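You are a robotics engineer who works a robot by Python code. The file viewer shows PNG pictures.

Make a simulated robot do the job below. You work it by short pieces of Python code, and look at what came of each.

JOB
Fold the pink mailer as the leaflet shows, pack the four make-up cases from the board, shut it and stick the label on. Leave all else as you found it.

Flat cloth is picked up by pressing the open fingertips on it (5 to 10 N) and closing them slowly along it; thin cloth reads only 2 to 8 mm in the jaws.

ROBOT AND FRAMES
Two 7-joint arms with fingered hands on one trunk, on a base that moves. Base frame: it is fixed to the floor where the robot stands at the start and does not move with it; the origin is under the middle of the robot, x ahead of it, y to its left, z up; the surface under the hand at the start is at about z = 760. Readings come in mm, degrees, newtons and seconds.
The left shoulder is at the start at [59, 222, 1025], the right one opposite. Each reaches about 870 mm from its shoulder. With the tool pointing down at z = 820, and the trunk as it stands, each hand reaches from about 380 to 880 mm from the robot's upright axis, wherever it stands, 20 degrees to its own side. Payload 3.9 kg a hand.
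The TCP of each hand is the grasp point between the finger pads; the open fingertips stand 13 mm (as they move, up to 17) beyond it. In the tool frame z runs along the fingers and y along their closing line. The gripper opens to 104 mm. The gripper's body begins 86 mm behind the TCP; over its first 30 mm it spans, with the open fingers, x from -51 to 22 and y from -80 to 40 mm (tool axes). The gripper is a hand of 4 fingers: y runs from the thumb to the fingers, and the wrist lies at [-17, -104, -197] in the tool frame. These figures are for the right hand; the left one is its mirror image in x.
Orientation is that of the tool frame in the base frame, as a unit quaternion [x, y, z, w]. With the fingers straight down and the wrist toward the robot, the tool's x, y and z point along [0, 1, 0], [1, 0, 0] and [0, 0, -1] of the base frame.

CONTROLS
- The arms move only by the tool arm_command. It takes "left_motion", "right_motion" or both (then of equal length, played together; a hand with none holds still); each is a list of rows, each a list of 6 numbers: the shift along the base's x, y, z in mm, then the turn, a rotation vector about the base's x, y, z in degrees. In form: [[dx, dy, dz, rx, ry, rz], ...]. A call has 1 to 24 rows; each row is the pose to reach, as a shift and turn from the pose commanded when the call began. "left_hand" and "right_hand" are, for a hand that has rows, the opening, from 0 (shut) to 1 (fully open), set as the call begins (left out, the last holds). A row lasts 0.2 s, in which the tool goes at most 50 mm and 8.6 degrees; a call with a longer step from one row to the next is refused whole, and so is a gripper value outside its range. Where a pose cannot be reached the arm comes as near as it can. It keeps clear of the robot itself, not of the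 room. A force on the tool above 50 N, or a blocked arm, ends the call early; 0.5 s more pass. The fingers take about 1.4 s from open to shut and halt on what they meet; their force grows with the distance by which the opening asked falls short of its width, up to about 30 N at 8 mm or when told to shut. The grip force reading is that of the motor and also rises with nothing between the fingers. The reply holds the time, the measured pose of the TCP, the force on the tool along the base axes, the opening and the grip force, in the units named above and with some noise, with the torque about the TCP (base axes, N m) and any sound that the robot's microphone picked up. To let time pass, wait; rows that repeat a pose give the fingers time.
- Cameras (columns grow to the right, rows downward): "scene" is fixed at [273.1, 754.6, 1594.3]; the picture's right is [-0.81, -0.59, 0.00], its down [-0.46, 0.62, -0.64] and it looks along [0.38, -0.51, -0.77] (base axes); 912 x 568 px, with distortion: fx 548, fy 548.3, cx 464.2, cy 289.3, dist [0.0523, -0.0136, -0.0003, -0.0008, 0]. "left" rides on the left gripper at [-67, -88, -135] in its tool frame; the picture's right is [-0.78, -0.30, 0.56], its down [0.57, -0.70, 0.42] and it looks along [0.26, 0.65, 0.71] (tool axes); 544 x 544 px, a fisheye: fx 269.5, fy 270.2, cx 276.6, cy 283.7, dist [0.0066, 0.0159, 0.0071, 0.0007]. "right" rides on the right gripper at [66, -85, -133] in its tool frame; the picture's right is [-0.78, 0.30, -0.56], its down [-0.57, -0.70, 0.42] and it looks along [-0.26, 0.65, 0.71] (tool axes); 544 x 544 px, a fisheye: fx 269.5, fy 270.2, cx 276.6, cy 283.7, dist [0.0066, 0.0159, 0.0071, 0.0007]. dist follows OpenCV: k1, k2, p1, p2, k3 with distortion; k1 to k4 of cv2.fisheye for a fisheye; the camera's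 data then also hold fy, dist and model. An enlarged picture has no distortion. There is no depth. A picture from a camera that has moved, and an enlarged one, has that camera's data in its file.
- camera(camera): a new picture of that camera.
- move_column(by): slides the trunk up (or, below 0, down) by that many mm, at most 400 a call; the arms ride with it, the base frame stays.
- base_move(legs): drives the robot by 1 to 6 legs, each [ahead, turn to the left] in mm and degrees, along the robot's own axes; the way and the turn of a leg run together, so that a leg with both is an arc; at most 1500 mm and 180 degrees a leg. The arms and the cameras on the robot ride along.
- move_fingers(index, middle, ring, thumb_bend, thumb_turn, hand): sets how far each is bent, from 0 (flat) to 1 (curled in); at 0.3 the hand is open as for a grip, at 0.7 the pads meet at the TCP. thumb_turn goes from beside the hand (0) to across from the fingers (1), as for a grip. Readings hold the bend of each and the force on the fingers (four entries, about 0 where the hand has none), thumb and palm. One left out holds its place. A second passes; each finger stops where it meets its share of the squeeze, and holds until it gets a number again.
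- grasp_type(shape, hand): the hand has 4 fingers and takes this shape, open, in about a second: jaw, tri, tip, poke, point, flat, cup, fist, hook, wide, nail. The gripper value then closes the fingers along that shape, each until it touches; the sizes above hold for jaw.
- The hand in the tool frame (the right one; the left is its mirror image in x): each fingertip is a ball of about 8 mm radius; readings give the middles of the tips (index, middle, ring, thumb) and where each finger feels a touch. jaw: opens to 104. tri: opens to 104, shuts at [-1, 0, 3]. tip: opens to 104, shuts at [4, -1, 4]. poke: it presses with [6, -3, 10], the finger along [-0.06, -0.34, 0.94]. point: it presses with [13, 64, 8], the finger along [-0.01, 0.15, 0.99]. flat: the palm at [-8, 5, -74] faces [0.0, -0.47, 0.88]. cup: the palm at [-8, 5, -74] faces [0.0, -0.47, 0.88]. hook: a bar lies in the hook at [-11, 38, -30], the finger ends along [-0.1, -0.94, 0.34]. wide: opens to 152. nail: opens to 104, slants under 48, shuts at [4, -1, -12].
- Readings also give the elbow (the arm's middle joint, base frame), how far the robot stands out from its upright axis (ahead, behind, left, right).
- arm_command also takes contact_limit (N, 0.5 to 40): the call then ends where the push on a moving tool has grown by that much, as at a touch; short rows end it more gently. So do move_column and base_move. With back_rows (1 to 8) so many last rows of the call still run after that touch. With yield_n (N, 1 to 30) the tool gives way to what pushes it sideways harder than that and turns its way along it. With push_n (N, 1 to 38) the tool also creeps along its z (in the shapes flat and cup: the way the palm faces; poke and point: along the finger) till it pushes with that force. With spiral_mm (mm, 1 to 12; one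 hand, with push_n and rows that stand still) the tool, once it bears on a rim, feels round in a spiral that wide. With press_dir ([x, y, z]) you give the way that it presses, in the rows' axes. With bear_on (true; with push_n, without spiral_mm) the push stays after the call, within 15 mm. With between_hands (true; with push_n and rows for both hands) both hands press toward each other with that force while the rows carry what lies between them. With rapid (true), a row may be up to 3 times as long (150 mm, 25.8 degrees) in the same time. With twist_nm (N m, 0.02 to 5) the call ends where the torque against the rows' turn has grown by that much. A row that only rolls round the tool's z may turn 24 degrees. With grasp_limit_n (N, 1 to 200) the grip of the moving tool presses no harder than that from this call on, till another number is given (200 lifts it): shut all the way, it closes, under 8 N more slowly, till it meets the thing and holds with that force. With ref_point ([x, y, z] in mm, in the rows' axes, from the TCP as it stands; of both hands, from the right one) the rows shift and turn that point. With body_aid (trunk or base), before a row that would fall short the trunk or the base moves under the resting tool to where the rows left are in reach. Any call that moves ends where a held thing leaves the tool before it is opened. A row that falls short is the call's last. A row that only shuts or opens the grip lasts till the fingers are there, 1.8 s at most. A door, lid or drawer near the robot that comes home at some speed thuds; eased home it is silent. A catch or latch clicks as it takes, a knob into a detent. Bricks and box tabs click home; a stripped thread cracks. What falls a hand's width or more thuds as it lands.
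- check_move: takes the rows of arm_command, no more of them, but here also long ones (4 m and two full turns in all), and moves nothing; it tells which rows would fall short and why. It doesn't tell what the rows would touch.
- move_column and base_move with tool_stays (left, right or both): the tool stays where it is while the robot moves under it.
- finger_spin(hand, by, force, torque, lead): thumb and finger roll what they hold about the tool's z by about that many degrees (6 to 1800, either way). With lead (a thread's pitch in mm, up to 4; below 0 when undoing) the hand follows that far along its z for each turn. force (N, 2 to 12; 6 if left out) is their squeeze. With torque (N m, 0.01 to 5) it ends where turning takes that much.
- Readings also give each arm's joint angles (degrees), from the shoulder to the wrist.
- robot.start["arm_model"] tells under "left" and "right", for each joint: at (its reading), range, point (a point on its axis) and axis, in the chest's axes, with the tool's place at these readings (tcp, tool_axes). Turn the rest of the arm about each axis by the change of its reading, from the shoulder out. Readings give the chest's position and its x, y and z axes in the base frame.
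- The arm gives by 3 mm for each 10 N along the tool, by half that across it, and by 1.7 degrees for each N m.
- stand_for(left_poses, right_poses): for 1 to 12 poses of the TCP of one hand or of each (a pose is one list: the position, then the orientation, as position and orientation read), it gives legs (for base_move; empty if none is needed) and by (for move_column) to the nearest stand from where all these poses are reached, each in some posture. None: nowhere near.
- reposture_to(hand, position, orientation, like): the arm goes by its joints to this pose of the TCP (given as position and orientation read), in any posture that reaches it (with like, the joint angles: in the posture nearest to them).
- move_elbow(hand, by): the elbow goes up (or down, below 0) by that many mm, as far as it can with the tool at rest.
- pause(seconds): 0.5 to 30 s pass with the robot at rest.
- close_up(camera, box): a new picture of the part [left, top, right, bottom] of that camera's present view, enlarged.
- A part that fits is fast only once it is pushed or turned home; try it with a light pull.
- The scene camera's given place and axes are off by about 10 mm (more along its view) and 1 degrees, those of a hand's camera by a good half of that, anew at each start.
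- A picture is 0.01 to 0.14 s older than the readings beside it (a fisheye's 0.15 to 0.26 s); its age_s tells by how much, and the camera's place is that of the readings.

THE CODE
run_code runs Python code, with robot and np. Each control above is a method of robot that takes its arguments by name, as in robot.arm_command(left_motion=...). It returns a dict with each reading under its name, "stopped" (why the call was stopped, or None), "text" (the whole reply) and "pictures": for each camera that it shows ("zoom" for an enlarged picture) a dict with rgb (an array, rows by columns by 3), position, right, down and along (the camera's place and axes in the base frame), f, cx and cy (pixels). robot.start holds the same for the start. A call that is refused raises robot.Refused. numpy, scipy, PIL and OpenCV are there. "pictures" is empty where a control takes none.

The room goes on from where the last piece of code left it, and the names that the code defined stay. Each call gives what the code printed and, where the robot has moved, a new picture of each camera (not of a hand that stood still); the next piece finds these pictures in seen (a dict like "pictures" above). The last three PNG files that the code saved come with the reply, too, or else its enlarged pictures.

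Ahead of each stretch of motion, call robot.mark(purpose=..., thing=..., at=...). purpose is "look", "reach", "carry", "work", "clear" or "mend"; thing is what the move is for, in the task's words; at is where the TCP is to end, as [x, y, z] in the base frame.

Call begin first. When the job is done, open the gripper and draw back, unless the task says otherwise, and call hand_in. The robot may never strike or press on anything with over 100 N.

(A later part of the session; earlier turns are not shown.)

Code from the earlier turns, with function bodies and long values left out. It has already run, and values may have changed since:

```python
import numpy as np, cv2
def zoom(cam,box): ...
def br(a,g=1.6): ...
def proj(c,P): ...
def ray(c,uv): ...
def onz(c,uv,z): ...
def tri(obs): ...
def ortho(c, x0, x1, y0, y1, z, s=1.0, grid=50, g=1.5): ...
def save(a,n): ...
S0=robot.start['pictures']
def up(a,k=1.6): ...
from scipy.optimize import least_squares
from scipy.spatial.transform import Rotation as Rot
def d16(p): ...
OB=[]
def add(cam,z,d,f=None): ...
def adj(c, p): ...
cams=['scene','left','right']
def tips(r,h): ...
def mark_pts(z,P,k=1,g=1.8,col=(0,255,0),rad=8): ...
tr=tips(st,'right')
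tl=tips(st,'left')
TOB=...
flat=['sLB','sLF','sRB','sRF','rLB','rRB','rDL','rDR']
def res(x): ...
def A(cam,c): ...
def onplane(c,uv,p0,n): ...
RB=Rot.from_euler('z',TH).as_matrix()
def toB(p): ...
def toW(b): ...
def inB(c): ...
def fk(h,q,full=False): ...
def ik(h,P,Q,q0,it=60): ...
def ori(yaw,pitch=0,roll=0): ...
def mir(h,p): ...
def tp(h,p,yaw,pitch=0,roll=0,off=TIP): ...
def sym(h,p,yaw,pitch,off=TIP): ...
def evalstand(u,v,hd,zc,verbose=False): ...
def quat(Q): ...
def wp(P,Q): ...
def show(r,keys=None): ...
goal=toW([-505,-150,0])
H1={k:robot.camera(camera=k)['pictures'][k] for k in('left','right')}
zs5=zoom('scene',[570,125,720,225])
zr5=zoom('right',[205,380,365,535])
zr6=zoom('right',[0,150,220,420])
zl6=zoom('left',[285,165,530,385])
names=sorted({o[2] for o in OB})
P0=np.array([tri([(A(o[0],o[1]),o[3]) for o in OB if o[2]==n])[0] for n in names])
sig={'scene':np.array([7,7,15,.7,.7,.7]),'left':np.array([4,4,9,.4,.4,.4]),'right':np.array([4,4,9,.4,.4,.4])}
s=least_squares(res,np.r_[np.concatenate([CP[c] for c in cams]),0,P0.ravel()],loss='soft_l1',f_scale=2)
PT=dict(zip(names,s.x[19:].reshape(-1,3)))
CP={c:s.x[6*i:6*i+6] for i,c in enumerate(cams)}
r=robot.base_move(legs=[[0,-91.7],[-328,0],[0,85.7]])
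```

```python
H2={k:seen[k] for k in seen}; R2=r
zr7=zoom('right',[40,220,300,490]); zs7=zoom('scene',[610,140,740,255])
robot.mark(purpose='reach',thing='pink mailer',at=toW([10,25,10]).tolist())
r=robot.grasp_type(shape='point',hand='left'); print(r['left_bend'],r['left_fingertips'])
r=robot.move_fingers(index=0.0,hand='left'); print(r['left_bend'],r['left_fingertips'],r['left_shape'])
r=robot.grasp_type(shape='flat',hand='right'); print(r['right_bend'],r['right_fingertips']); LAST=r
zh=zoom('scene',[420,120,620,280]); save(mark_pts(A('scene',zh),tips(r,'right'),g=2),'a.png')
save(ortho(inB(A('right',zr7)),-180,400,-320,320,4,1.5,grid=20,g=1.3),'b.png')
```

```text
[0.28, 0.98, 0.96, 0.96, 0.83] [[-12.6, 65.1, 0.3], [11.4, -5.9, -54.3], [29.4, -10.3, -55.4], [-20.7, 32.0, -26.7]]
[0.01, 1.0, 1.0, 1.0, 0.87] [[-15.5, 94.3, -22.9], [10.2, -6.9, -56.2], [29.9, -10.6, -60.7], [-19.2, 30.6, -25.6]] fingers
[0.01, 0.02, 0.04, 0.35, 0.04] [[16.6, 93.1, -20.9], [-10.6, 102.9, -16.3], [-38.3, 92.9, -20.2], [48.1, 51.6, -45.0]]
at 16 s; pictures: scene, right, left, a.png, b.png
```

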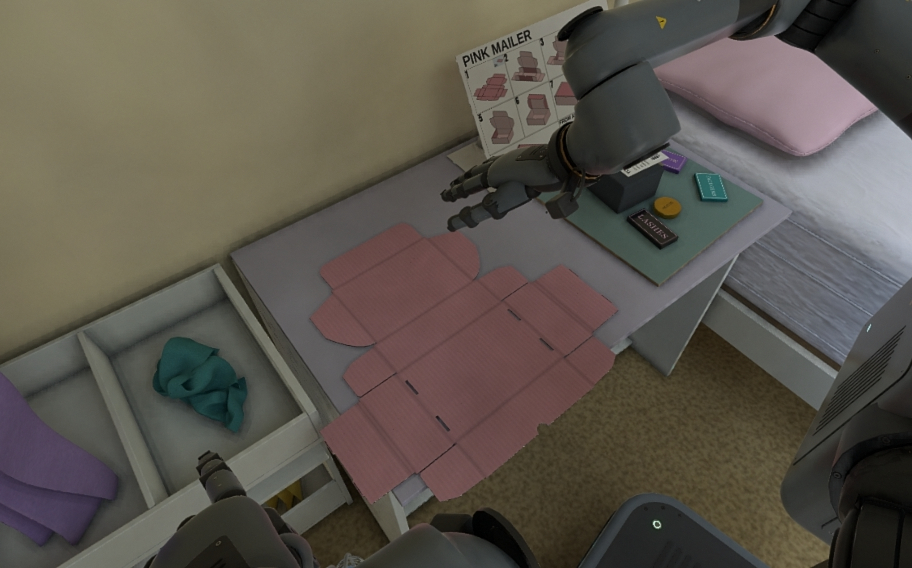

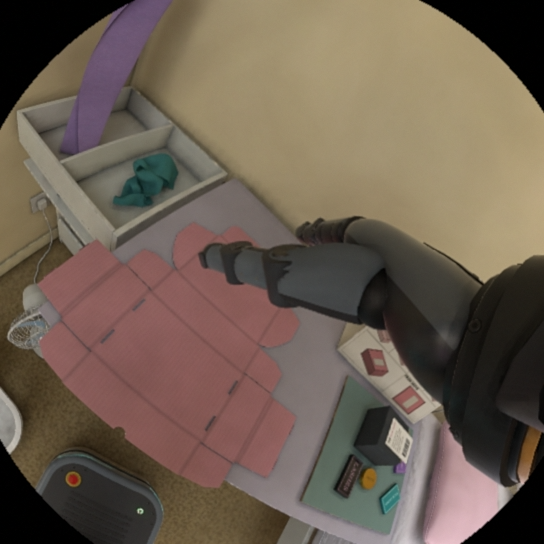

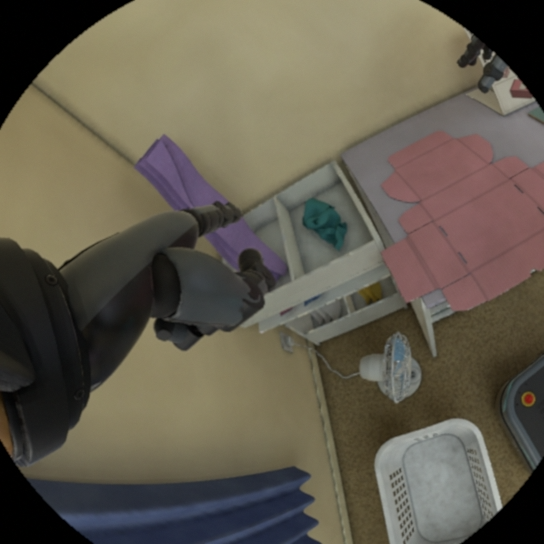

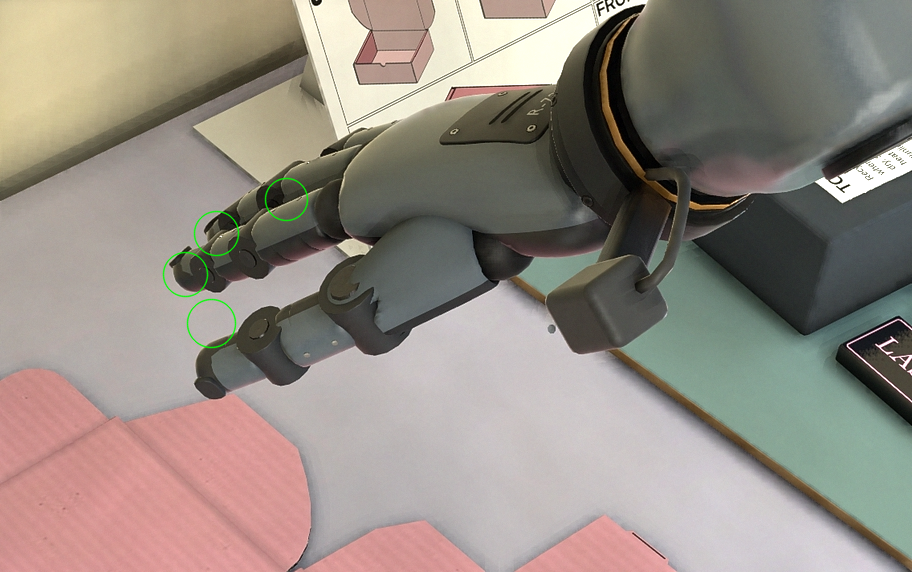

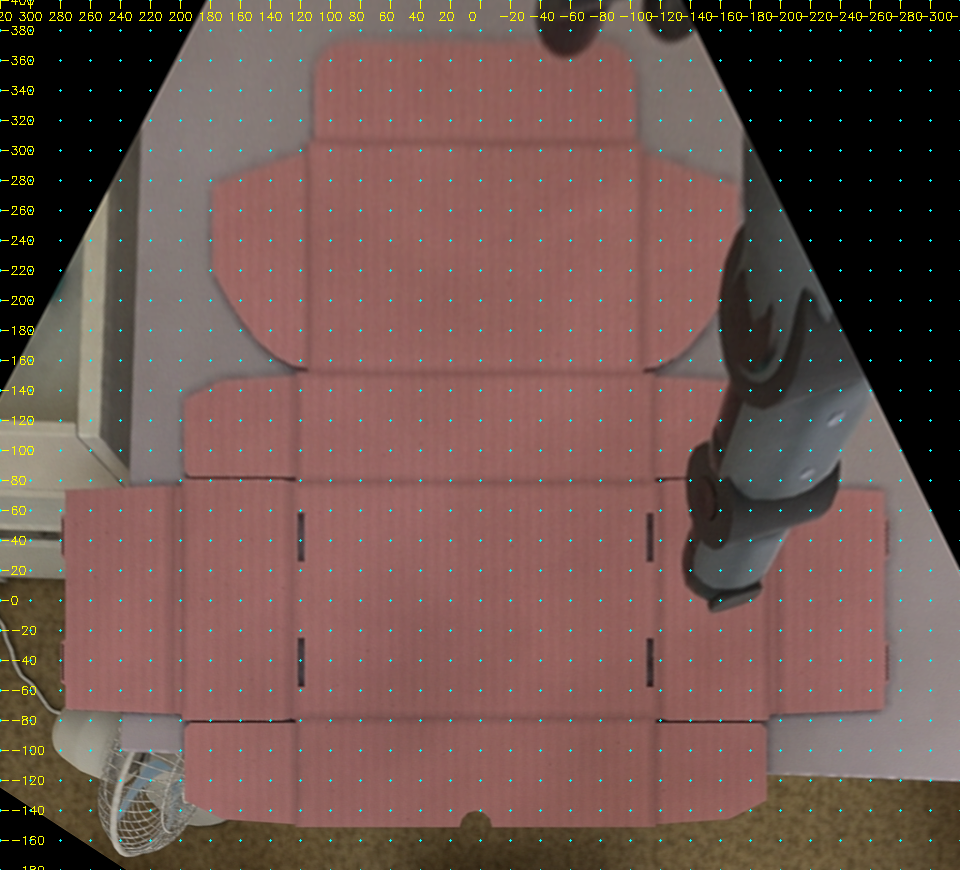

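```python
from scipy.interpolate import PchipInterpolator
from scipy.spatial.transform import Slerp
TIP=np.array([16.,93.8,-22.]); MID=np.array([-10.6,102.9,-16.3])
def meas(h,r=None):
    r=r or LAST
    return toB(r[h+'_position']), RB.T@Rot.from_quat(r[h+'_orientation']).as_matrix()
CMD={h:meas(h) for h in('left','right')}
def ang(Qa,Qb): return np.degrees(np.linalg.norm(Rot.from_matrix(Qb@Qa.T).as_rotvec()))
def traj(h,keys,v=40,w=7.5,off=None,n=None,smooth=True,start=None,ease=True):
    o=np.zeros(3) if off is None else mir(h,off)
    K=[start or CMD[h]]+list(keys)
    c=[0]; K2=[K[0]]
    for b in K[1:]:
        a=K2[-1]; d=max(np.linalg.norm(b[0]-a[0])/v,np.linalg.norm(b[0]+b[1]@o-a[0]-a[1]@o)/v,ang(a[1],b[1])/w)
        if d>1e-3: c.append(c[-1]+d); K2.append(b)
    if len(K2)==1: return [K2[0]]*(n or 1)
    c=np.array(c); X=np.array([k[0]+k[1]@o for k in K2]); sl=Slerp(c,Rot.from_matrix([k[1] for k in K2]))
    f=PchipInterpolator(c,X) if smooth and len(c)>2 else (lambda t: np.array([np.interp(t,c,X[:,i]) for i in range(3)]).T)
    N=n or int(np.ceil(c[-1]))+(1 if ease and c[-1]>2 else 0)
    while True:
        st_=np.ones(N)
        if ease and N>=4: st_[0]=0.55; st_[-1]=0.45
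        t=np.minimum(np.cumsum(st_)/st_.sum()*c[-1],c[-1]); Qs=sl(t).as_matrix(); Ps=f(t)-Qs@o
        T=list(zip(Ps,Qs)); pv=[K2[0]]+T[:-1]
        if all(np.linalg.norm(a[0]-b[0])<49 and ang(a[1],b[1])<8.45 for a,b in zip(pv,T)): return T
        N+=1
def rows(h,T,start=None):
    P0_,Q0_=start or CMD[h]
    return [np.r_[RB@(P-P0_),np.degrees(RB@Rot.from_matrix(Q@Q0_.T).as_rotvec())].round(3).tolist() for P,Q in T]
def chk(left=None,right=None):
    kw={}
    for h,T in(('left',left),('right',right)):
        if T:
            if len(T)>24: T=[T[int(round(i))] for i in np.linspace(0,len(T)-1,24)]
            kw[h+'_motion']=rows(h,T)
    if len(kw)==2:
        n=max(len(x) for x in kw.values()); kw={k:x+[x[-1]]*(n-len(x)) for k,x in kw.items()}
    r=robot.check_move(**kw); print('check:',r['text'][:700]); return r
def go(left=None,right=None,quiet=False,**kw):
    global LAST
    Ts={h:list(T) for h,T in(('left',left),('right',right)) if T}
    n=max(len(T) for T in Ts.values())
    for h in Ts: Ts[h]+=[Ts[h][-1]]*(n-len(Ts[h]))
    m=int(np.ceil(n/24)); sz=int(np.ceil(n/m))
    for i in range(0,n,sz):
        r=robot.arm_command(**{h+'_motion':rows(h,T[i:i+sz]) for h,T in Ts.items()},**kw); LAST=r
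        bad=False
        for h,T in Ts.items():
            e=T[i:i+sz][-1]; mm=meas(h,r)
            if r['stopped'] or 'push_n' in kw: CMD[h]=mm
            else:
                CMD[h]=e
                d=np.linalg.norm(mm[0]-e[0]); a=ang(mm[1],e[1])
                if d>6 or a>3: print('OFF',h,round(d,1),round(a,1)); bad=True
        if r['stopped'] or bad: break
    if not quiet: show(r)
    return r
def do(name,**kw):
    global LAST
    LAST=getattr(robot,name)(**kw); return LAST
def mk(purpose,thing,P): robot.mark(purpose=purpose,thing=thing,at=toW(P).round(0).tolist())
def myik(h,P,Q,q0=None):
    Rc=RB.T@np.array(LAST['chest axes']).T; pc=toB(LAST['chest position'])
    return ik(h,(P-pc)@Rc,Rc.T@Q,q0 if q0 is not None else LAST[h+'_joint angles'],60)
c=A('scene',zh); Pm,Qm=meas('right'); cB=inB(c)
for nm,uv,x in [('iMCP',(328,210),20),('iPIP',(250,262),24),('iDIP',(210,278),24),('itip',(190,276),16),('tMCP',(350,300),45),('tIP',(268,345),48),('ttip',(218,368),48)]:
    p=onplane(cB,uv,Pm+Qm@np.array([x,0,0]),Qm[:,0]); print(nm,((p-Pm)@Qm).round(0))
for nm,ps in [('pre',tp('right',(-185,-80,110),50,-5,0,MID)),('f0',tp('right',(-160,-50,-20),45,-15,0,MID)),('f1',tp('right',(-66,-30,55),45,0,0,MID)),('b0',tp('right',(85,-135,8),100,-15,0,TIP))]:
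    for q0 in ([10,70,-30,120,70,-60,-20],[-20,40,-40,130,0,-60,0],LAST['right_joint angles']):
        q,e,m=myik('right',*ps,q0); print(nm,q.round(0),round(e,1),round(m))
HOLD=tp('left',(10,25,10),-72,30,0,TIP); print(myik('left',*HOLD))
```

```text
iMCP [ 20.  27. -88.]
iPIP [ 24.  56. -53.]
iDIP [ 24.  74. -35.]
itip [ 16.  91. -21.]
tMCP [ 45.  -3. -85.]
tIP [ 48.  27. -50.]
ttip [ 48.  49. -26.]
pre [-18.  53. -65. 144. -19. -59.  35.] 59.6 0
pre [-21.  51. -63. 144. -19. -59.  32.] 58.7 0
pre [  44.   69.  -82.  144. -164.   62. -113.] 82.6 0
f0 [-23.  35. -59. 112. -46. -27.  55.] 0.0 32
f0 [-25.  34. -58. 112. -45. -27.  53.] 0.0 32
f0 [ 100.  -23. -146.  115. -164.   84.  -10.] 21.0 0
f1 [  3.  34. -59. 129.  -0. -68.  33.] 0.0 15
f1 [ -5.  25. -53. 128.  -3. -70.  22.] 0.0 16
f1 [  66.   52.  -92.  125. -152.   54. -108.] 0.0 12
b0 [ 45.  24. -25.  38.  93. -78. -97.] 0.0 36
b0 [ 45.  24. -26.  38.  94. -77. -97.] 0.0 36
b0 [  66.   19. -124.    8. -164.  -76. -116.] 5.6 0
(array([ 49.68057253,  49.02786109, -63.69894843,  94.66802374,  70.5277503 , -74.40767578, -28.9759201 ]), np.float64(2.8857870084890357e-13), np.float64(40.59232422259687))
at 16 s; pictures: none, as the robot has not moved
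```

```python
def fkB(h,q):
    Rc=RB.T@np.array(LAST['chest axes']).T; pc=toB(LAST['chest position'])
    P,Q,pts,ax=fk(h,q,True); return Rc@P+pc,Rc@Q,pts@Rc.T+pc
PRE=tp('right',(-160,-70,75),42,0,0,MID)
q,e,m=myik('right',*PRE,[0,45,-55,130,0,-55,20]); print(q.round(0),e,m); qpre=q
q0=np.array(LAST['right_joint angles'])
for t in np.linspace(0,1,11):
    P,Q,pts=fkB('right',q0+(q-q0)*t); print(round(t,1),P.round(0),(P+Q@MID).round(0),'wrist',pts[5].round(0),'elbow',pts[3].round(0))
TL=traj('left',[tp('left',(-40,120,130),-60,25,0,TIP),tp('left',(10,25,25),-72,30,0,TIP)],off=TIP,v=45); print(len(TL)); chk(left=TL)
```

```text
[-19.  36. -63. 141. -20. -69.  32.] 1.9694523942873223e-13 2.535713491580026
0.0 [-25. -19. 327.] [ 78. -13. 343.] wrist [-125.  -52.  524.] elbow [-109. -395.  526.]
0.1 [-107.   29.  269.] [ -5.  31. 246.] wrist [-132.  -66.  469.] elbow [-103. -407.  470.]
0.2 [-186.   66.  261.] [-104.   67.  195.] wrist [-145.  -82.  423.] elbow [-109. -422.  413.]
0.3 [-235.   91.  291.] [-195.   97.  194.] wrist [-162.  -98.  385.] elbow [-126. -438.  359.]
0.4 [-239.   99.  331.] [-253.  119.  229.] wrist [-182. -115.  354.] elbow [-154. -454.  309.]
0.5 [-206.   90.  352.] [-266.  130.  276.] wrist [-202. -132.  328.] elbow [-192. -469.  266.]
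0.6 [-157.   62.  336.] [-236.  125.  309.] wrist [-222. -149.  307.] elbow [-238. -484.  231.]
0.7 [-120.   20.  281.] [-181.  101.  305.] wrist [-243. -166.  290.] elbow [-291. -496.  206.]
0.8 [-119.  -31.  201.] [-132.   58.  255.] wrist [-264. -183.  276.] elbow [-349. -506.  192.]
0.9 [-162.  -83.  119.] [-119.   -2.  170.] wrist [-287. -198.  264.] elbow [-409. -513.  189.]
1.0 [-244. -131.   59.] [-160.  -70.   75.] wrist [-310. -213.  255.] elbow [-468. -515.  198.]
15
check: every row is in reach
left fingertips at the last pose, as now bent (base frame): [[551.0, 370.0, 793.0], [574.0, 445.0, 872.0], [593.0, 446.0, 878.0], [545.0, 426.0, 827.0]]
at 16 s; pictures: scene
```

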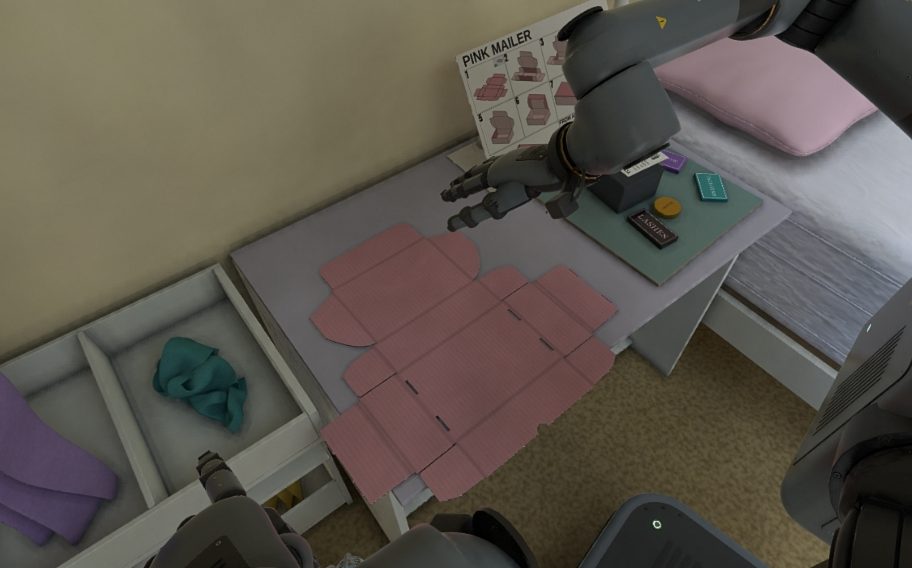

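```python
PRE=tp('right',(-172,-55,42),38,-8,0,MID)
q,e,m=myik('right',*PRE,qpre); print(q.round(0),e,m)
mk('reach','front wall of the pink mailer',PRE[0])
w=wp(*PRE)
r=do('reposture_to',hand='right',position=w[:3],orientation=w[3:],like=q.round(1).tolist()); show(r)
CMD['right']=meas('right')
mk('reach','base of the pink mailer',TL[-1][0])
r=go(left=TL)
```

```text
[-15.  40. -72. 129. -38. -56.  55.] 9.70217791869787e-14 14.70302966649615
left tcpB [-217.1  377.3  394.4] idx [-119.4  376.1  418.7] F [-0.5  0.4 -0.2] w 50.7 ff [0.0, 0.1, 0.1, 0.0, 0.0, 0.0] q [-31, 70, 64, 130, 88, -90, 16]
right tcpB [-257.2 -108.7   11.3] idx [-196.1  -40.8   46.1] F [-0.5 -0.1 -0.1] w 0.0 ff [0.0, 0.0, 0.0, 0.1, 0.0, 0.1] q [-17, 39, -70, 129, -38, -55, 53]
t 20.1 stopped None chest [2.4, 328.2, 1203.6] []
left tcpB [ -3.  117.2  53.3] idx [10.4 21.1 26.5] F [ 0.3  0.3 -0.1] w 51.0 ff [0.1, 0.0, 0.1, 0.0, 0.0, 0.0] q [44, 45, -54, 95, 65, -82, -31]
right tcpB [-257.  -108.8   11.5] idx [-195.7  -38.4   48.9] F [ 0.   0.  -0.8] w 96.1 ff [0.0, 0.0, 0.1, 0.1, 0.1, 0.0] q [-17, 39, -70, 129, -38, -55, 53]
t 23.9 stopped None chest [0.8, 327.9, 1208.2] ["left joints allow a turn about the tool's z of: [100.0, -160.0]"]
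at 24 s; pictures: scene, right, left
```

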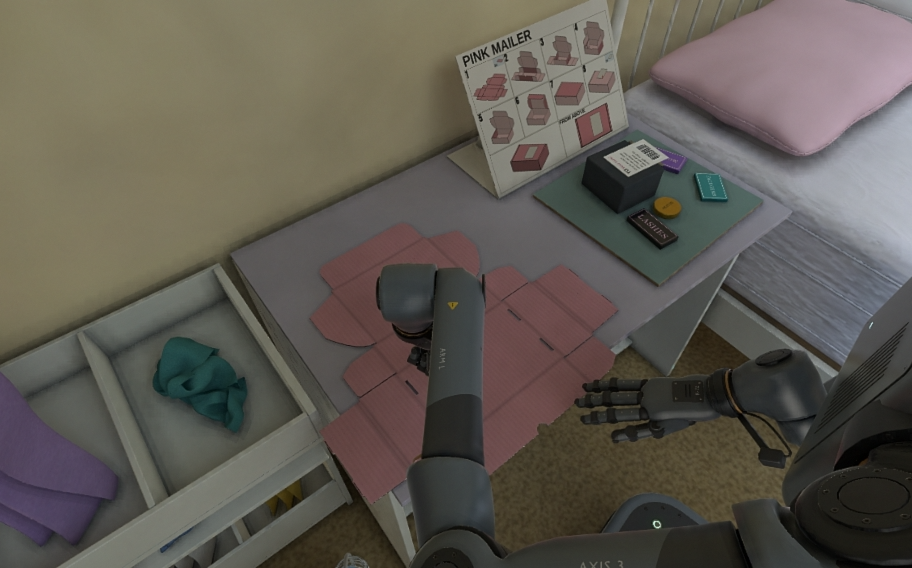

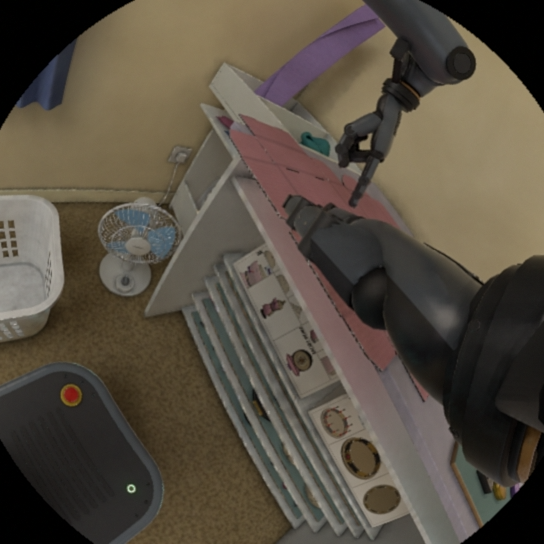

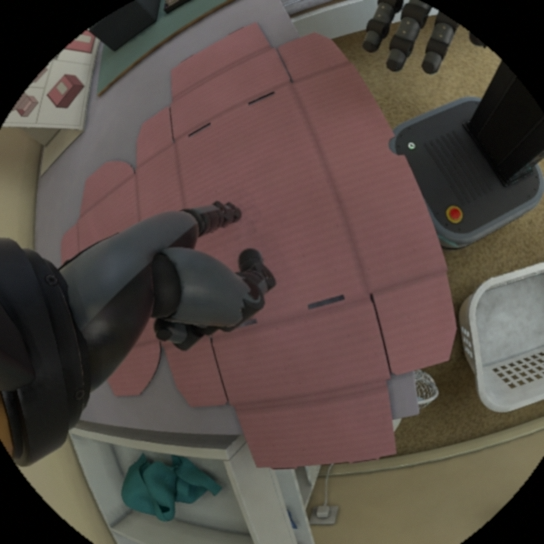

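```python
zl8=zoom('left',[160,20,470,400]); R8=LAST
def shift(h,d,start=None):
    P,Q=start or CMD[h]; return (P+np.array(d,float),Q)
mk('work','hold the base of the pink mailer down',CMD['left'][0]+[0,0,-18])
r=go(left=traj('left',[shift('left',[0,0,-32])],v=4,ease=False),contact_limit=6)
print(r['text'])
```

```text
left tcpB [ -1.9 117.6  27. ] idx [12.2 19.3  3.4] F [-0.3 -1.3  0.7] w 52.3 ff [0.6, 0.1, 0.1, 0.1, 0.0, 0.1] q [42, 44, -55, 92, 64, -78, -32]
right tcpB [-257.  -108.9   11.5] idx [-195.7  -38.5   49. ] F [-0.4  0.2  0.6] w 96.1 ff [0.0, 0.1, 0.1, 0.0, 0.0, 0.0] q [-17, 39, -70, 129, -38, -55, 53]
t 26.1 stopped stopped in row 8 (left hand): the force on the tool changed by as much as was asked; the commanded pose now lies on the row's line, as far along as the tool got chest [0.8, 327.6, 1208.2] ["left joints allow a turn about the tool's z of: [80.0, -170.0]", "stopped in row 8 (left hand): the force on the tool changed by as much as was asked; the commanded pose now lies on the row's line, as far along as the tool got"]
time_s: 26.1
left_position: [563.0, 465.0, 794.0]
left_orientation: [0.967, 0.033, -0.009, -0.254]
left_contact_force: [-0.6, -1.2, 0.7]
left_ft_torque: [-0.05, 0.01, 0.02]
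left_gripper_width: 52.3
left_finger_force: 0.4
left_shape: fingers
left_bend: [0.0, 1.0, 1.0, 1.0, 0.87]
left_finger forces: [0.6, 0.1, 0.1, 0.1, 0.0, 0.1]
left_fingertips: [[-17.0, 96.8, -27.5], [10.2, -6.9, -56.2], [29.9, -10.6, -60.7], [-19.2, 30.6, -25.6]]
left_touch: [[-17.0, 101.5, -21.2], -, -, -]
left_joint angles: [42.4, 43.8, -55.0, 92.1, 63.9, -78.5, -32.4]
left_elbow: [311.3, 684.2, 1063.2]
right_position: [260.4, 307.5, 778.5]
right_orientation: [0.542, 0.837, 0.059, 0.036]
right_contact_force: [-0.3, 0.3, 0.6]
right_ft_torque: [-0.03, 0.01, 0.03]
right_gripper_width: 96.1
right_finger_force: 0.0
right_shape: flat
right_bend: [0.0, 0.0, 0.0, 0.7, 0.0]
right_finger forces: [0.0, 0.1, 0.1, 0.0, 0.0, 0.0]
right_fingertips: [[17.4, 96.0, -24.4], [-10.6, 104.9, -19.1], [-38.9, 97.7, -24.1], [40.9, 56.0, -47.1]]
right_joint angles: [-17.4, 38.9, -70.3, 128.7, -38.0, -54.8, 53.2]
right_elbow: [-41.6, -50.1, 974.5]
left joints allow a turn about the tool's z of: [80.0, -170.0]
trunk travel left (down, up): [-661.0, 279.0]
robot x, y, heading: [5.8, 325.4, -4.9]
stands out: [613.0, 236.0, 456.0, 453.0]
chest position: [0.8, 327.6, 1208.2]
chest axes: [[0.9965, -0.0834, 0.0001], [0.0834, 0.9965, 0.0001], [-0.0001, -0.0001, 1.0]]
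stopped in row 8 (left hand): the force on the tool changed by as much as was asked; the commanded pose now lies on the row's line, as far along as the tool got
at 26 s; pictures: scene, left, 047_zoom.png
```

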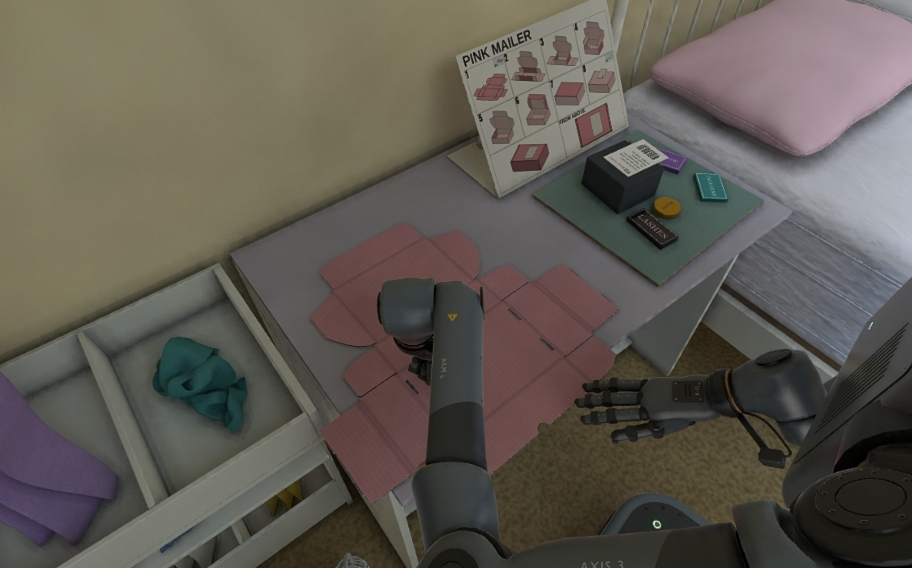

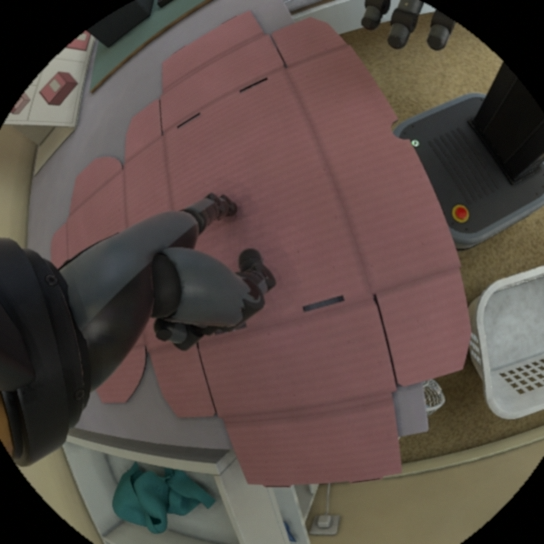

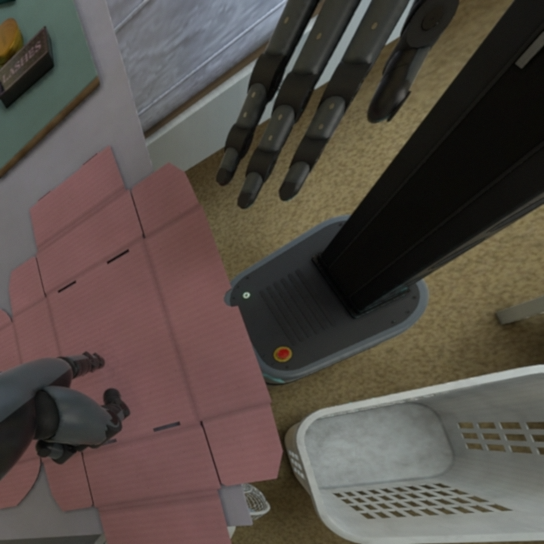

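```python
R9=LAST
zl9=zoom('left',[170,60,400,330]); save(up(br(zl9['rgb'],1.3)),'a.png')
save(up(br(zl8['rgb'],1.3)),'b.png'); save(up(br(zr7['rgb'],1.3)),'c.png')
```

```text
at 26 s; pictures: a.png, b.png, c.png
```

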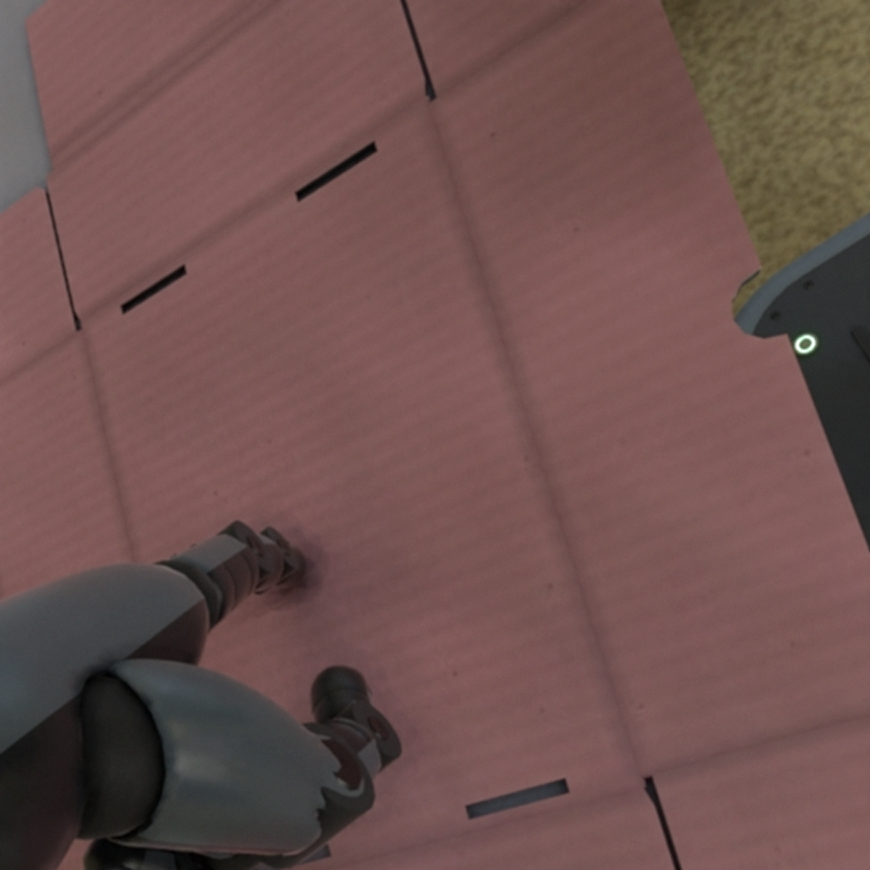

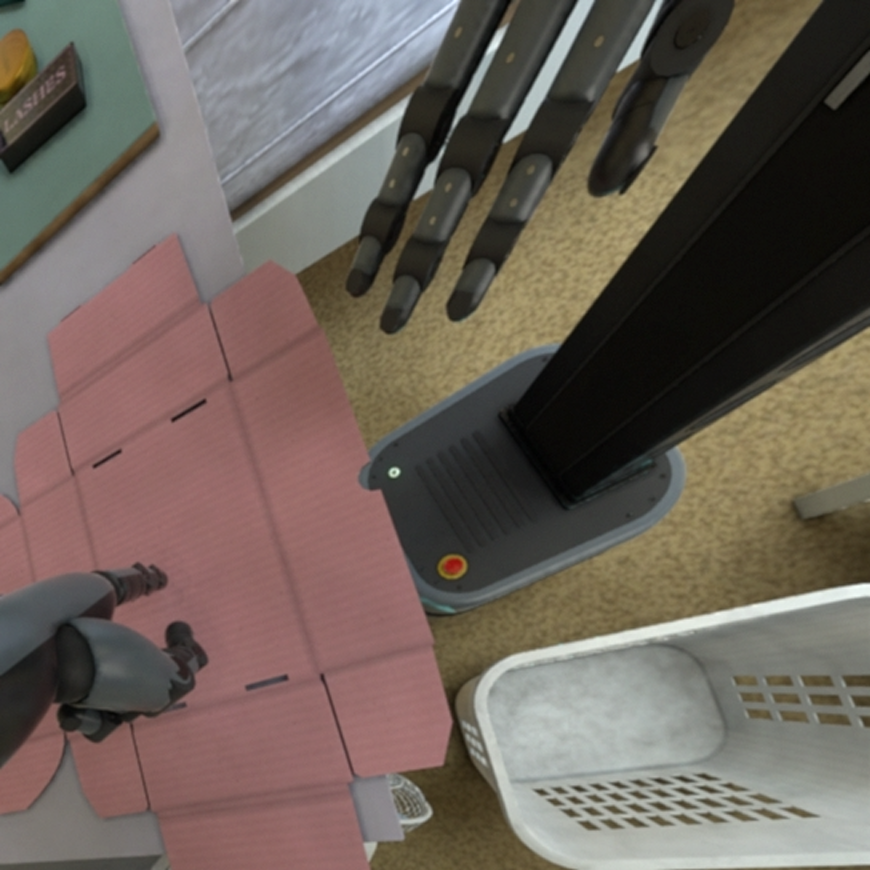

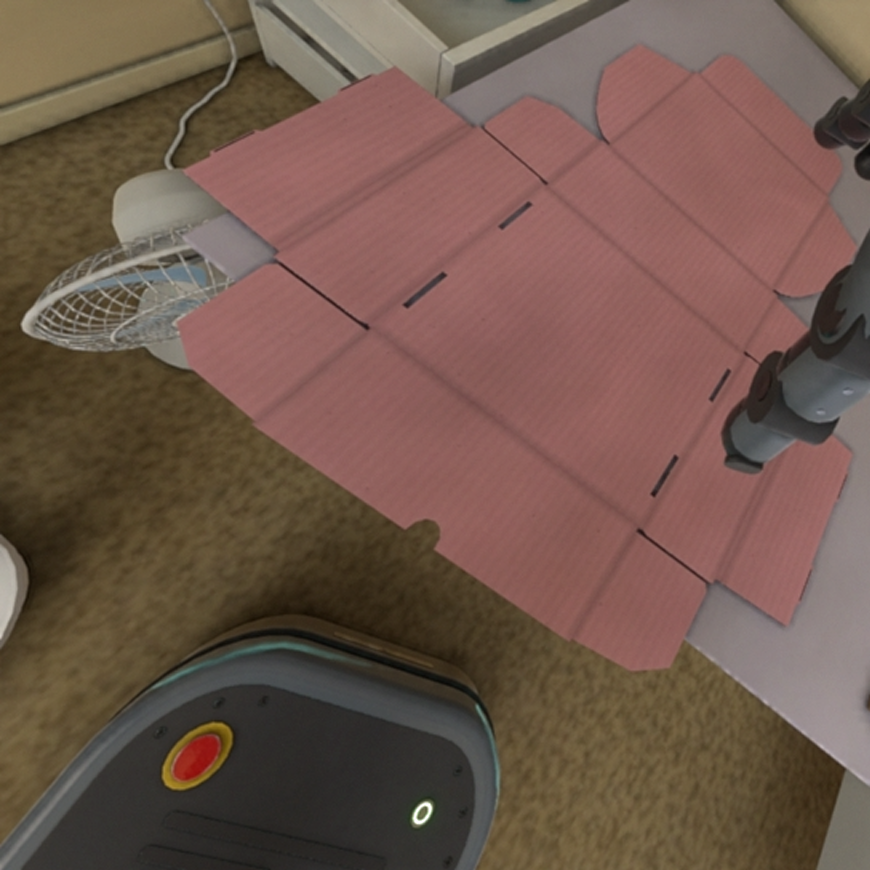

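```python
add('left',zl9,dict(sRF=(336,171),sRB=(153,289),sLF=(517,798),rRF=(432,97),rRB=(78,329),rLF=(648,778)),d16)
add('left',zl8,dict(sRF=(189,410),sRB=(107,458),sLF=(266,682),rLF=(322,674),iRF=(178,234),eLF=(444,765)),d16)
add('right',zr7,dict(sLF=(425,290),sLB=(515,215),sRF=(664,476),sRB=(720,385),rLF=(368,327),rLB=(546,182),rRF=(639,531),iRF=(788,625),iRB=(852,455),eRF=(670,667),eLF=(178,323),dL1=(640,44)),d16)
t8=tips(R8,'right')
TOB=[o for o in TOB if not(np.allclose(o[2],tr[3]) or np.allclose(o[2],tl[3]))]
TOB+=[('left',zl8,t8[0],d16((460,305)),2.5),('left',zl8,t8[1],d16((394,317)),2.5),('left',zl8,t8[2],d16((359,281)),2.5)]
def res(x):
    cp={c:x[6*i:6*i+6] for i,c in enumerate(cams)}; P=x[18:].reshape(-1,3); r=[]; cache={}
    for cam,z,k,uv in OB:
        if id(z) not in cache: cache[id(z)]=adj(z,cp[cam])
        r+=list((proj(cache[id(z)],P[names.index(k)])[0]-uv)/1.0)
    for c in cams: r+=list(cp[c]/sig[c])
    zz=np.array([P[names.index(k)][2] for k in flat]); r+=list((zz-762.4)/0.7)
    for cam,z,p,uv,sg in TOB:
        a=adj(z,cp[cam]); r+=list((proj(a,p)[0]-uv)*np.linalg.norm(p-a['position'])/z['f']/sg)
    return np.array(r)
s=least_squares(res,np.r_[np.concatenate([CP[c] for c in cams]),np.array([PT[n] for n in names]).ravel()],loss='soft_l1',f_scale=2)
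print(s.x[:18].reshape(3,6).round(2), s.fun[-26:].round(1), np.abs(s.fun[:2*len(OB)]).mean())
PT=dict(zip(names,s.x[18:].reshape(-1,3))); CP={c:s.x[6*i:6*i+6] for i,c in enumerate(cams)}
oldW={h:(toW(CMD[h][0]),RB@CMD[h][1]) for h in CMD}
C0=np.mean([PT[k] for k in('sLB','sLF','sRB','sRF')],0); C0[2]=762.4
d=(PT['sLB']+PT['sLF']+PT['rLB']+PT['rLF']+PT['dL1']+PT['eLF']-PT['sRB']-PT['sRF']-PT['rRB']-PT['rRF']-PT['dR1']-PT['eRF']); TH=np.arctan2(-d[0],d[1]); RB=Rot.from_euler('z',TH).as_matrix()
CMD={h:(toB(oldW[h][0]),RB.T@oldW[h][1]) for h in CMD}
print(C0,np.degrees(TH))
for n,p in PT.items(): print(n,toB(p).round(1),end='; ')
```

```text
[[  1.22  10.59   3.88  -0.95  -0.08   0.24]
 [  6.33   7.48 -16.46   0.19   0.36  -0.52]
 [  1.68   5.06 -20.14  -0.17   0.11   0.11]] [ 0.4  0.5  0.9  1.3  0.8 -0.4  0.2 -0.2 -2.1  0.7 -0.3 -0.1 -1.4 -1.7 -1.1 -2.5 -1.3 -0.1 -0.7 -0.4  2.  -2.9  1.  -2.2 -0.1 -2.3] 0.5665387329372619
[535.47813529 348.20085132 762.4       ] -14.137621651501195
bFL [ 252.  -368.9    5.9]; bFR [ 257.8 -729.4    5.4]; dL1 [278.1 175.1   0.6]; dL2 [221.2 175.9   0.3]; dR1 [ 278.3 -176.6   -0.2]; dR2 [ 221.1 -177.3   -0.7]; eLF [-133.8  194.8    1.1]; eRB [ 133.8 -194.9    1.1]; eRF [-134.1 -194.8    0.3]; iRB [  72.9 -274.8    0.2]; iRF [ -73.2 -274.6   -0.9]; lab1 [ 107.8 -489.    84.1]; lab2 [ 183.7 -500.2   82.4]; lab3 [ 168.8 -612.4   81.9]; lab4 [  91.1 -597.7   87. ]; oRF [ -80.6 -197.2   -0.2]; pur1 [ 105.5 -714.9   18.6]; rDL [155.  113.2   0.2]; rDR [ 155.5 -114.9   -0.1]; rLB [ 81.3 121.4   0.5]; rLF [-81.2 121.8   1.8]; rRB [  82.1 -122.    -0.3]; rRF [ -81.  -121.8    1.3]; sLB [ 42.3 117.    0.3]; sLF [-41.9 116.9   0.3]; sRB [  41.8 -117.     0.6]; sRF [ -42.3 -116.9    0.9]; tFL [520.1 215.2  -0.3];
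at 26 s; pictures: none, as the robot has not moved
```

```python
def fitcal(usef,tipw):
    def res(x):
        cp={c:x[7*i:7*i+7] for i,c in enumerate(cams)}; P=x[21:].reshape(-1,3); r=[]; cache={}
        def G(cam,z):
            if id(z) not in cache:
                a=adj(z,cp[cam][:6]); k=1+cp[cam][6]/100; a['f']=z['f']*k
                if 'fy' in z: a['fy']=z['fy']*k
                cache[id(z)]=a
            return cache[id(z)]
        for cam,z,k,uv in OB: r+=list(proj(G(cam,z),P[names.index(k)])[0]-uv)
        for c in cams: r+=list(cp[c][:6]/sig[c])+[cp[c][6]/(2 if usef else 0.001)]
        zz=np.array([P[names.index(k)][2] for k in flat]); r+=list((zz-762.4)/0.7)
        for cam,z,p,uv,sg in TOB:
            a=G(cam,z); r+=list((proj(a,p)[0]-uv)*np.linalg.norm(p-a['position'])/z['f']/sg*tipw)
        return np.array(r)
    s=least_squares(res,np.r_[np.concatenate([np.r_[CP[c],0] for c in cams]),np.array([PT[n] for n in names]).ravel()],loss='soft_l1',f_scale=2)
    P=dict(zip(names,s.x[21:].reshape(-1,3)))
    print(usef,tipw,'cost',round(s.cost,1),'\n',s.x[:21].reshape(3,7).round(2),(s.fun[-18:]/tipw).round(1)); print([toB(P[k]).round(1) for k in('sLB','sRF','rLF','iRF')])
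    return s
s1=fitcal(True,1); s2=fitcal(False,0.01)
```

```text
True 1 cost 87.6 
 [[ -0.86  10.52  -3.72  -0.95   0.03   0.18   0.85]
 [  5.98   7.76 -17.61   0.23   0.43  -0.55   0.54]
 [  1.69   4.86 -19.38  -0.16   0.08   0.07  -0.15]] [-1.8  0.7  0.2 -0.4 -1.4 -1.6 -1.  -2.4 -1.2 -0.1 -0.6 -0.5  1.8 -2.5  1.  -1.9 -0.  -2. ]
[array([ 42.3, 117.1,   0.3]), array([ -42.1, -116.8,    0.9]), array([-81.1, 121.9,   1.5]), array([ -72.9, -274.7,   -0.9])]
False 0.01 cost 68.2 
 [[  2.09  12.65   4.8   -0.85  -0.18   0.36   0.  ]
 [  6.2    9.03 -14.37   0.37   0.37  -0.56  -0.  ]
 [  1.07   4.82 -19.32  -0.14   0.12   0.19  -0.  ]] [-1.6  0.2  0.1 -0.5 -1.1 -1.5 -0.8 -2.4 -1.3 -0.6 -0.7 -0.9  3.1 -4.9  1.8 -3.9  0.6 -4.2]
[array([ 43. , 117.7,   0.1]), array([ -41.5, -115.9,    0.3]), array([-80.2, 122.4,   0.7]), array([ -72.5, -273.6,   -1.9])]
at 26 s; pictures: none, as the robot has not moved
```

```python
def hinge(p,ax,a):
    R=Rot.from_rotvec(np.radians(a)*np.array(ax,float)).as_matrix(); T=np.eye(4); T[:3,:3]=R; T[:3,3]=np.array(p)-R@np.array(p); return T
def poly(pts): return np.array([[u,v,0,1.] for u,v in pts])
HZ=-0.5
def boxmodel(a,pose=(0,0,0)):
    g=lambda k:a.get(k,0)
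    T0=np.eye(4); T0[:3,:3]=Rot.from_euler('z',pose[2],degrees=True).as_matrix(); T0[:2,3]=pose[:2]
    if len(pose)>3: T0[:3,:3]=Rot.from_euler('ZYX',[pose[2],pose[4],pose[5]],degrees=True).as_matrix(); T0[2,3]=pose[3]
    out={}; Ts={}
    def put(n,T,pts): out[n]=(poly(pts)@T.T)[:,:3]; Ts[n]=T
    put('base',T0,[(-80,-123),(-80,123),(80,123),(80,-123)])
    Tf=T0@hinge((-80,0,HZ),(0,1,0),g('F')); put('F',Tf,[(-80,-120),(-153,-120),(-153,120),(-80,120)])
    Tb=T0@hinge((80,0,HZ),(0,-1,0),g('B')); put('B',Tb,[(80,-120),(153.5,-120),(153.5,120),(80,120)])
    Tl=Tb@hinge((153.5,0,HZ),(0,-1,0),g('lid')); put('lid',Tl,[(153.5,-112.5),(309,-112.5),(309,112.5),(153.5,112.5)])
    Tt=Tl@hinge((309,0,HZ),(0,-1,0),g('T')); put('T',Tt,[(309,-108),(356,-108),(370,-102),(376,-88),(376,88),(370,102),(356,108),(309,108)])
    for s,n in((1,'L'),(-1,'R')):
        put('slF'+n,T0,[(-58.5,114.5*s),(-25.5,114.5*s),(-25.5,119.5*s),(-58.5,119.5*s)]); put('slB'+n,T0,[(58.5,114.5*s),(25.5,114.5*s),(25.5,119.5*s),(58.5,119.5*s)])
        for e,m,T in((-1,'eF',Tf),(1,'eB',Tb)):
            put(m+n,T@hinge((0,120*s,HZ),(s,0,0),g(m+n)),[(83*e,120*s),(83*e,191*s),(87*e,195*s),(134.5*e,195*s),(147.5*e,170*s),(150.5*e,120*s)])
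        put('d'+n,Tl@hinge((0,112.5*s,HZ),(s,0,0),g('d'+n)),[(155.5,112.5*s),(161,130*s),(171,144*s),(192,160*s),(221,176.5*s),(278.5,176.5*s),(302,112.5*s)])
        To=T0@hinge((0,123*s,HZ),(s,0,0),g('o'+n)); put('o'+n,To,[(-81,123*s),(-81,197*s),(81,197*s),(81,123*s)])
        Tm=To@hinge((0,197*s,HZ),(s,0,0),g('m'+n)); put('m'+n,Tm,[(-77,197*s),(-77,203.5*s),(77,203.5*s),(77,197*s)])
        Ti=Tm@hinge((0,203.5*s,HZ),(s,0,0),g('i'+n)); put('i'+n,Ti,[(-77,203.5*s),(-73.5,274.6*s),(73.5,274.6*s),(77,203.5*s)])
    return out,Ts
def CB(cam,z): return inB(adj(z,CP[cam]))
def overlay(cam,z,a,pose=(0,0,0),k=1.6,g=1.4,only=None,tipsr=None):
    c=CB(cam,z); im=br(z['rgb'],g).copy()
    if k!=1: im=up(im,k)
    M,_=boxmodel(a,pose)
    for n,P in M.items():
        if only and n not in only: continue
        for i in range(len(P)):
            L=np.linspace(P[i],P[(i+1)%len(P)],12)
            if c.get('model')!='fisheye' and np.any((L-c['position'])@c['along']<5): continue
            uv=(proj(c,L)+.5)*k-.5
            if np.abs(uv).max()<20000: cv2.polylines(im,[np.round(uv*8).astype(np.int32)],False,(0,255,0),1,cv2.LINE_AA,3)
    if tipsr is not None:
        for h in('left','right'):
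            for p in toB(tips(tipsr,h)):
                if (p-c['position'])@c['along']>5 or c.get('model')=='fisheye':
                    uv=(proj(c,p)[0]+.5)*k-.5
                    if np.abs(uv).max()<5000: cv2.circle(im,tuple(np.round(uv).astype(int)),3,(255,255,0),-1)
    return im
r=go(left=[CMD['left']]*4,push_n=10,press_dir=[0,0,-1],bear_on=True)
print(r['left_fingertips'],r['left_bend'])
save(overlay('left',robot.camera(camera='left')['pictures']['left'],{},tipsr=r),'a.png')
```

```text
left tcpB [ -3.4 121.6  29.5] idx [11.7 21.5  6.9] F [-0.3  3.5  6.5] w 53.9 ff [6.4, 0.0, 0.0, 0.0, 0.1, 0.1] q [42, 44, -55, 92, 64, -78, -33]
right tcpB [-257.2 -106.3   16.1] idx [-196.   -35.9   53.5] F [-0.5 -0.1 -0.3] w 96.1 ff [0.0, 0.0, 0.0, 0.0, 0.1, 0.1] q [-17, 39, -70, 129, -38, -55, 53]
t 27.4 stopped None chest [0.3, 328.1, 1208.2] ["left joints allow a turn about the tool's z of: [80.0, -170.0]"]
[[-16.9, 98.2, -28.6], [10.2, -6.9, -56.2], [29.9, -10.6, -60.7], [-19.2, 30.6, -25.6]] [0.0, 1.0, 1.0, 1.0, 0.87]
at 27 s; pictures: scene, a.png
```

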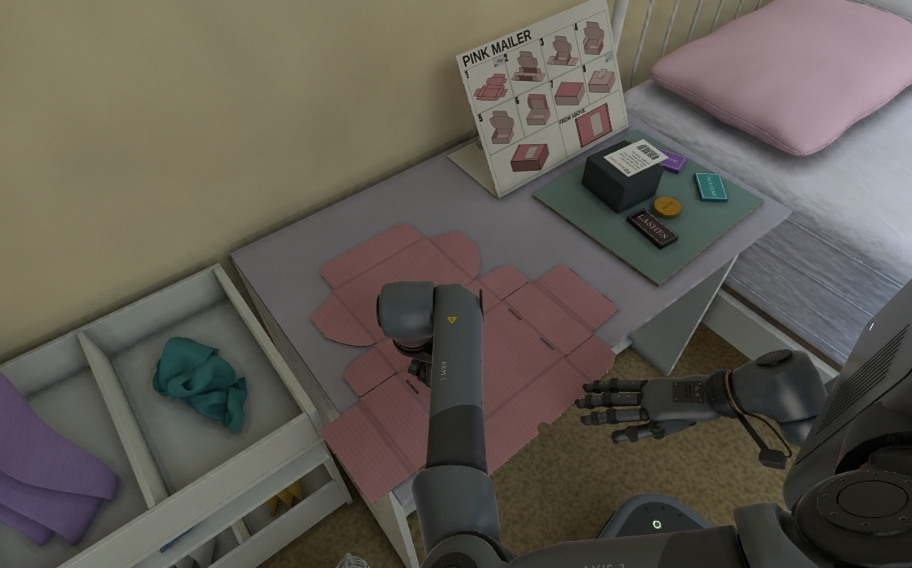

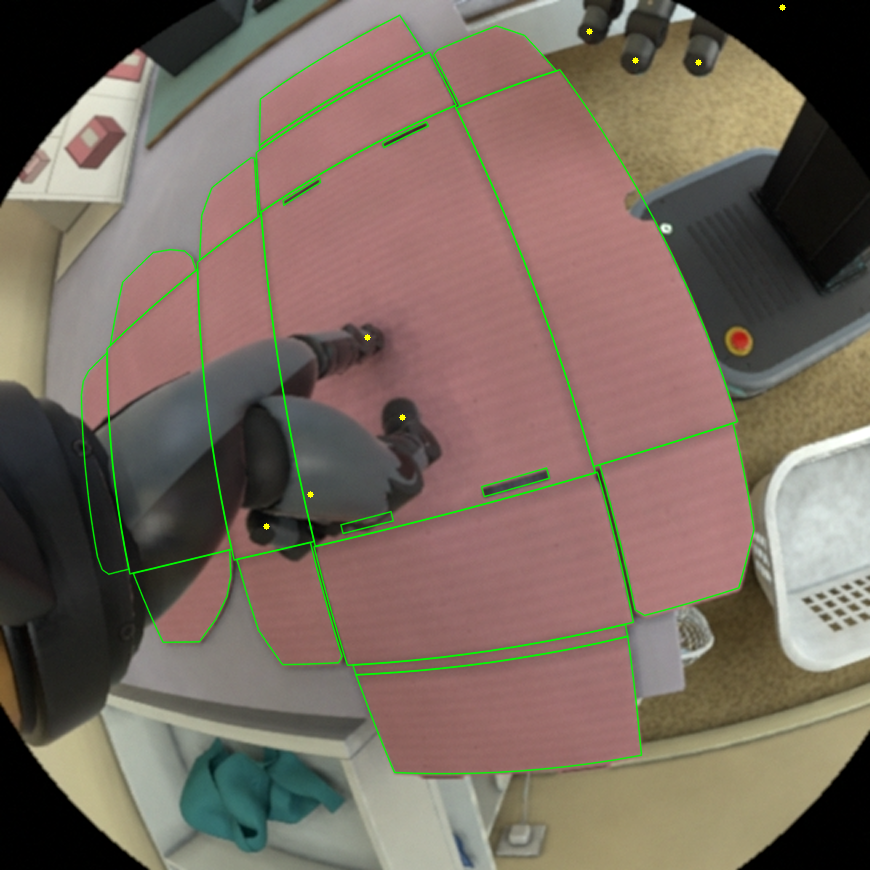

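```python
RING=np.array([-38.9,97.7,-24.1]); MID=np.array([-10.6,104.9,-19.1]); TIP=np.array([17.,96.5,-25.])
def arcF(th,r=56,d=11,v=-40,u0=-80):
    t=np.radians(th); return np.array([u0-r*np.cos(t)-d*np.sin(t),v,r*np.sin(t)-d*np.cos(t)])
K1=[tp('right',(-172,-60,5),36,-10,0,RING),tp('right',(-166,-52,-18),35,-12,0,RING),tp('right',(-142,-42,-16),35,-12,0,RING)]
K2=[tp('right',arcF(th),35,-12+12*th/110,0,RING) for th in(10,25,40,55,70,85,100,112)]
T1=traj('right',K1,v=18,off=RING); T2=traj('right',K2,v=11,off=RING,start=T1[-1]); print(len(T1),len(T2))
c_=chk(right=T1+T2)
```

```text
8 13
check: every row is in reach
right fingertips at the last pose, as now bent (base frame): [[437.0, 379.0, 820.0], [456.0, 356.0, 814.0], [458.0, 327.0, 819.0], [391.0, 387.0, 842.0]]
at 27 s; pictures: scene
```

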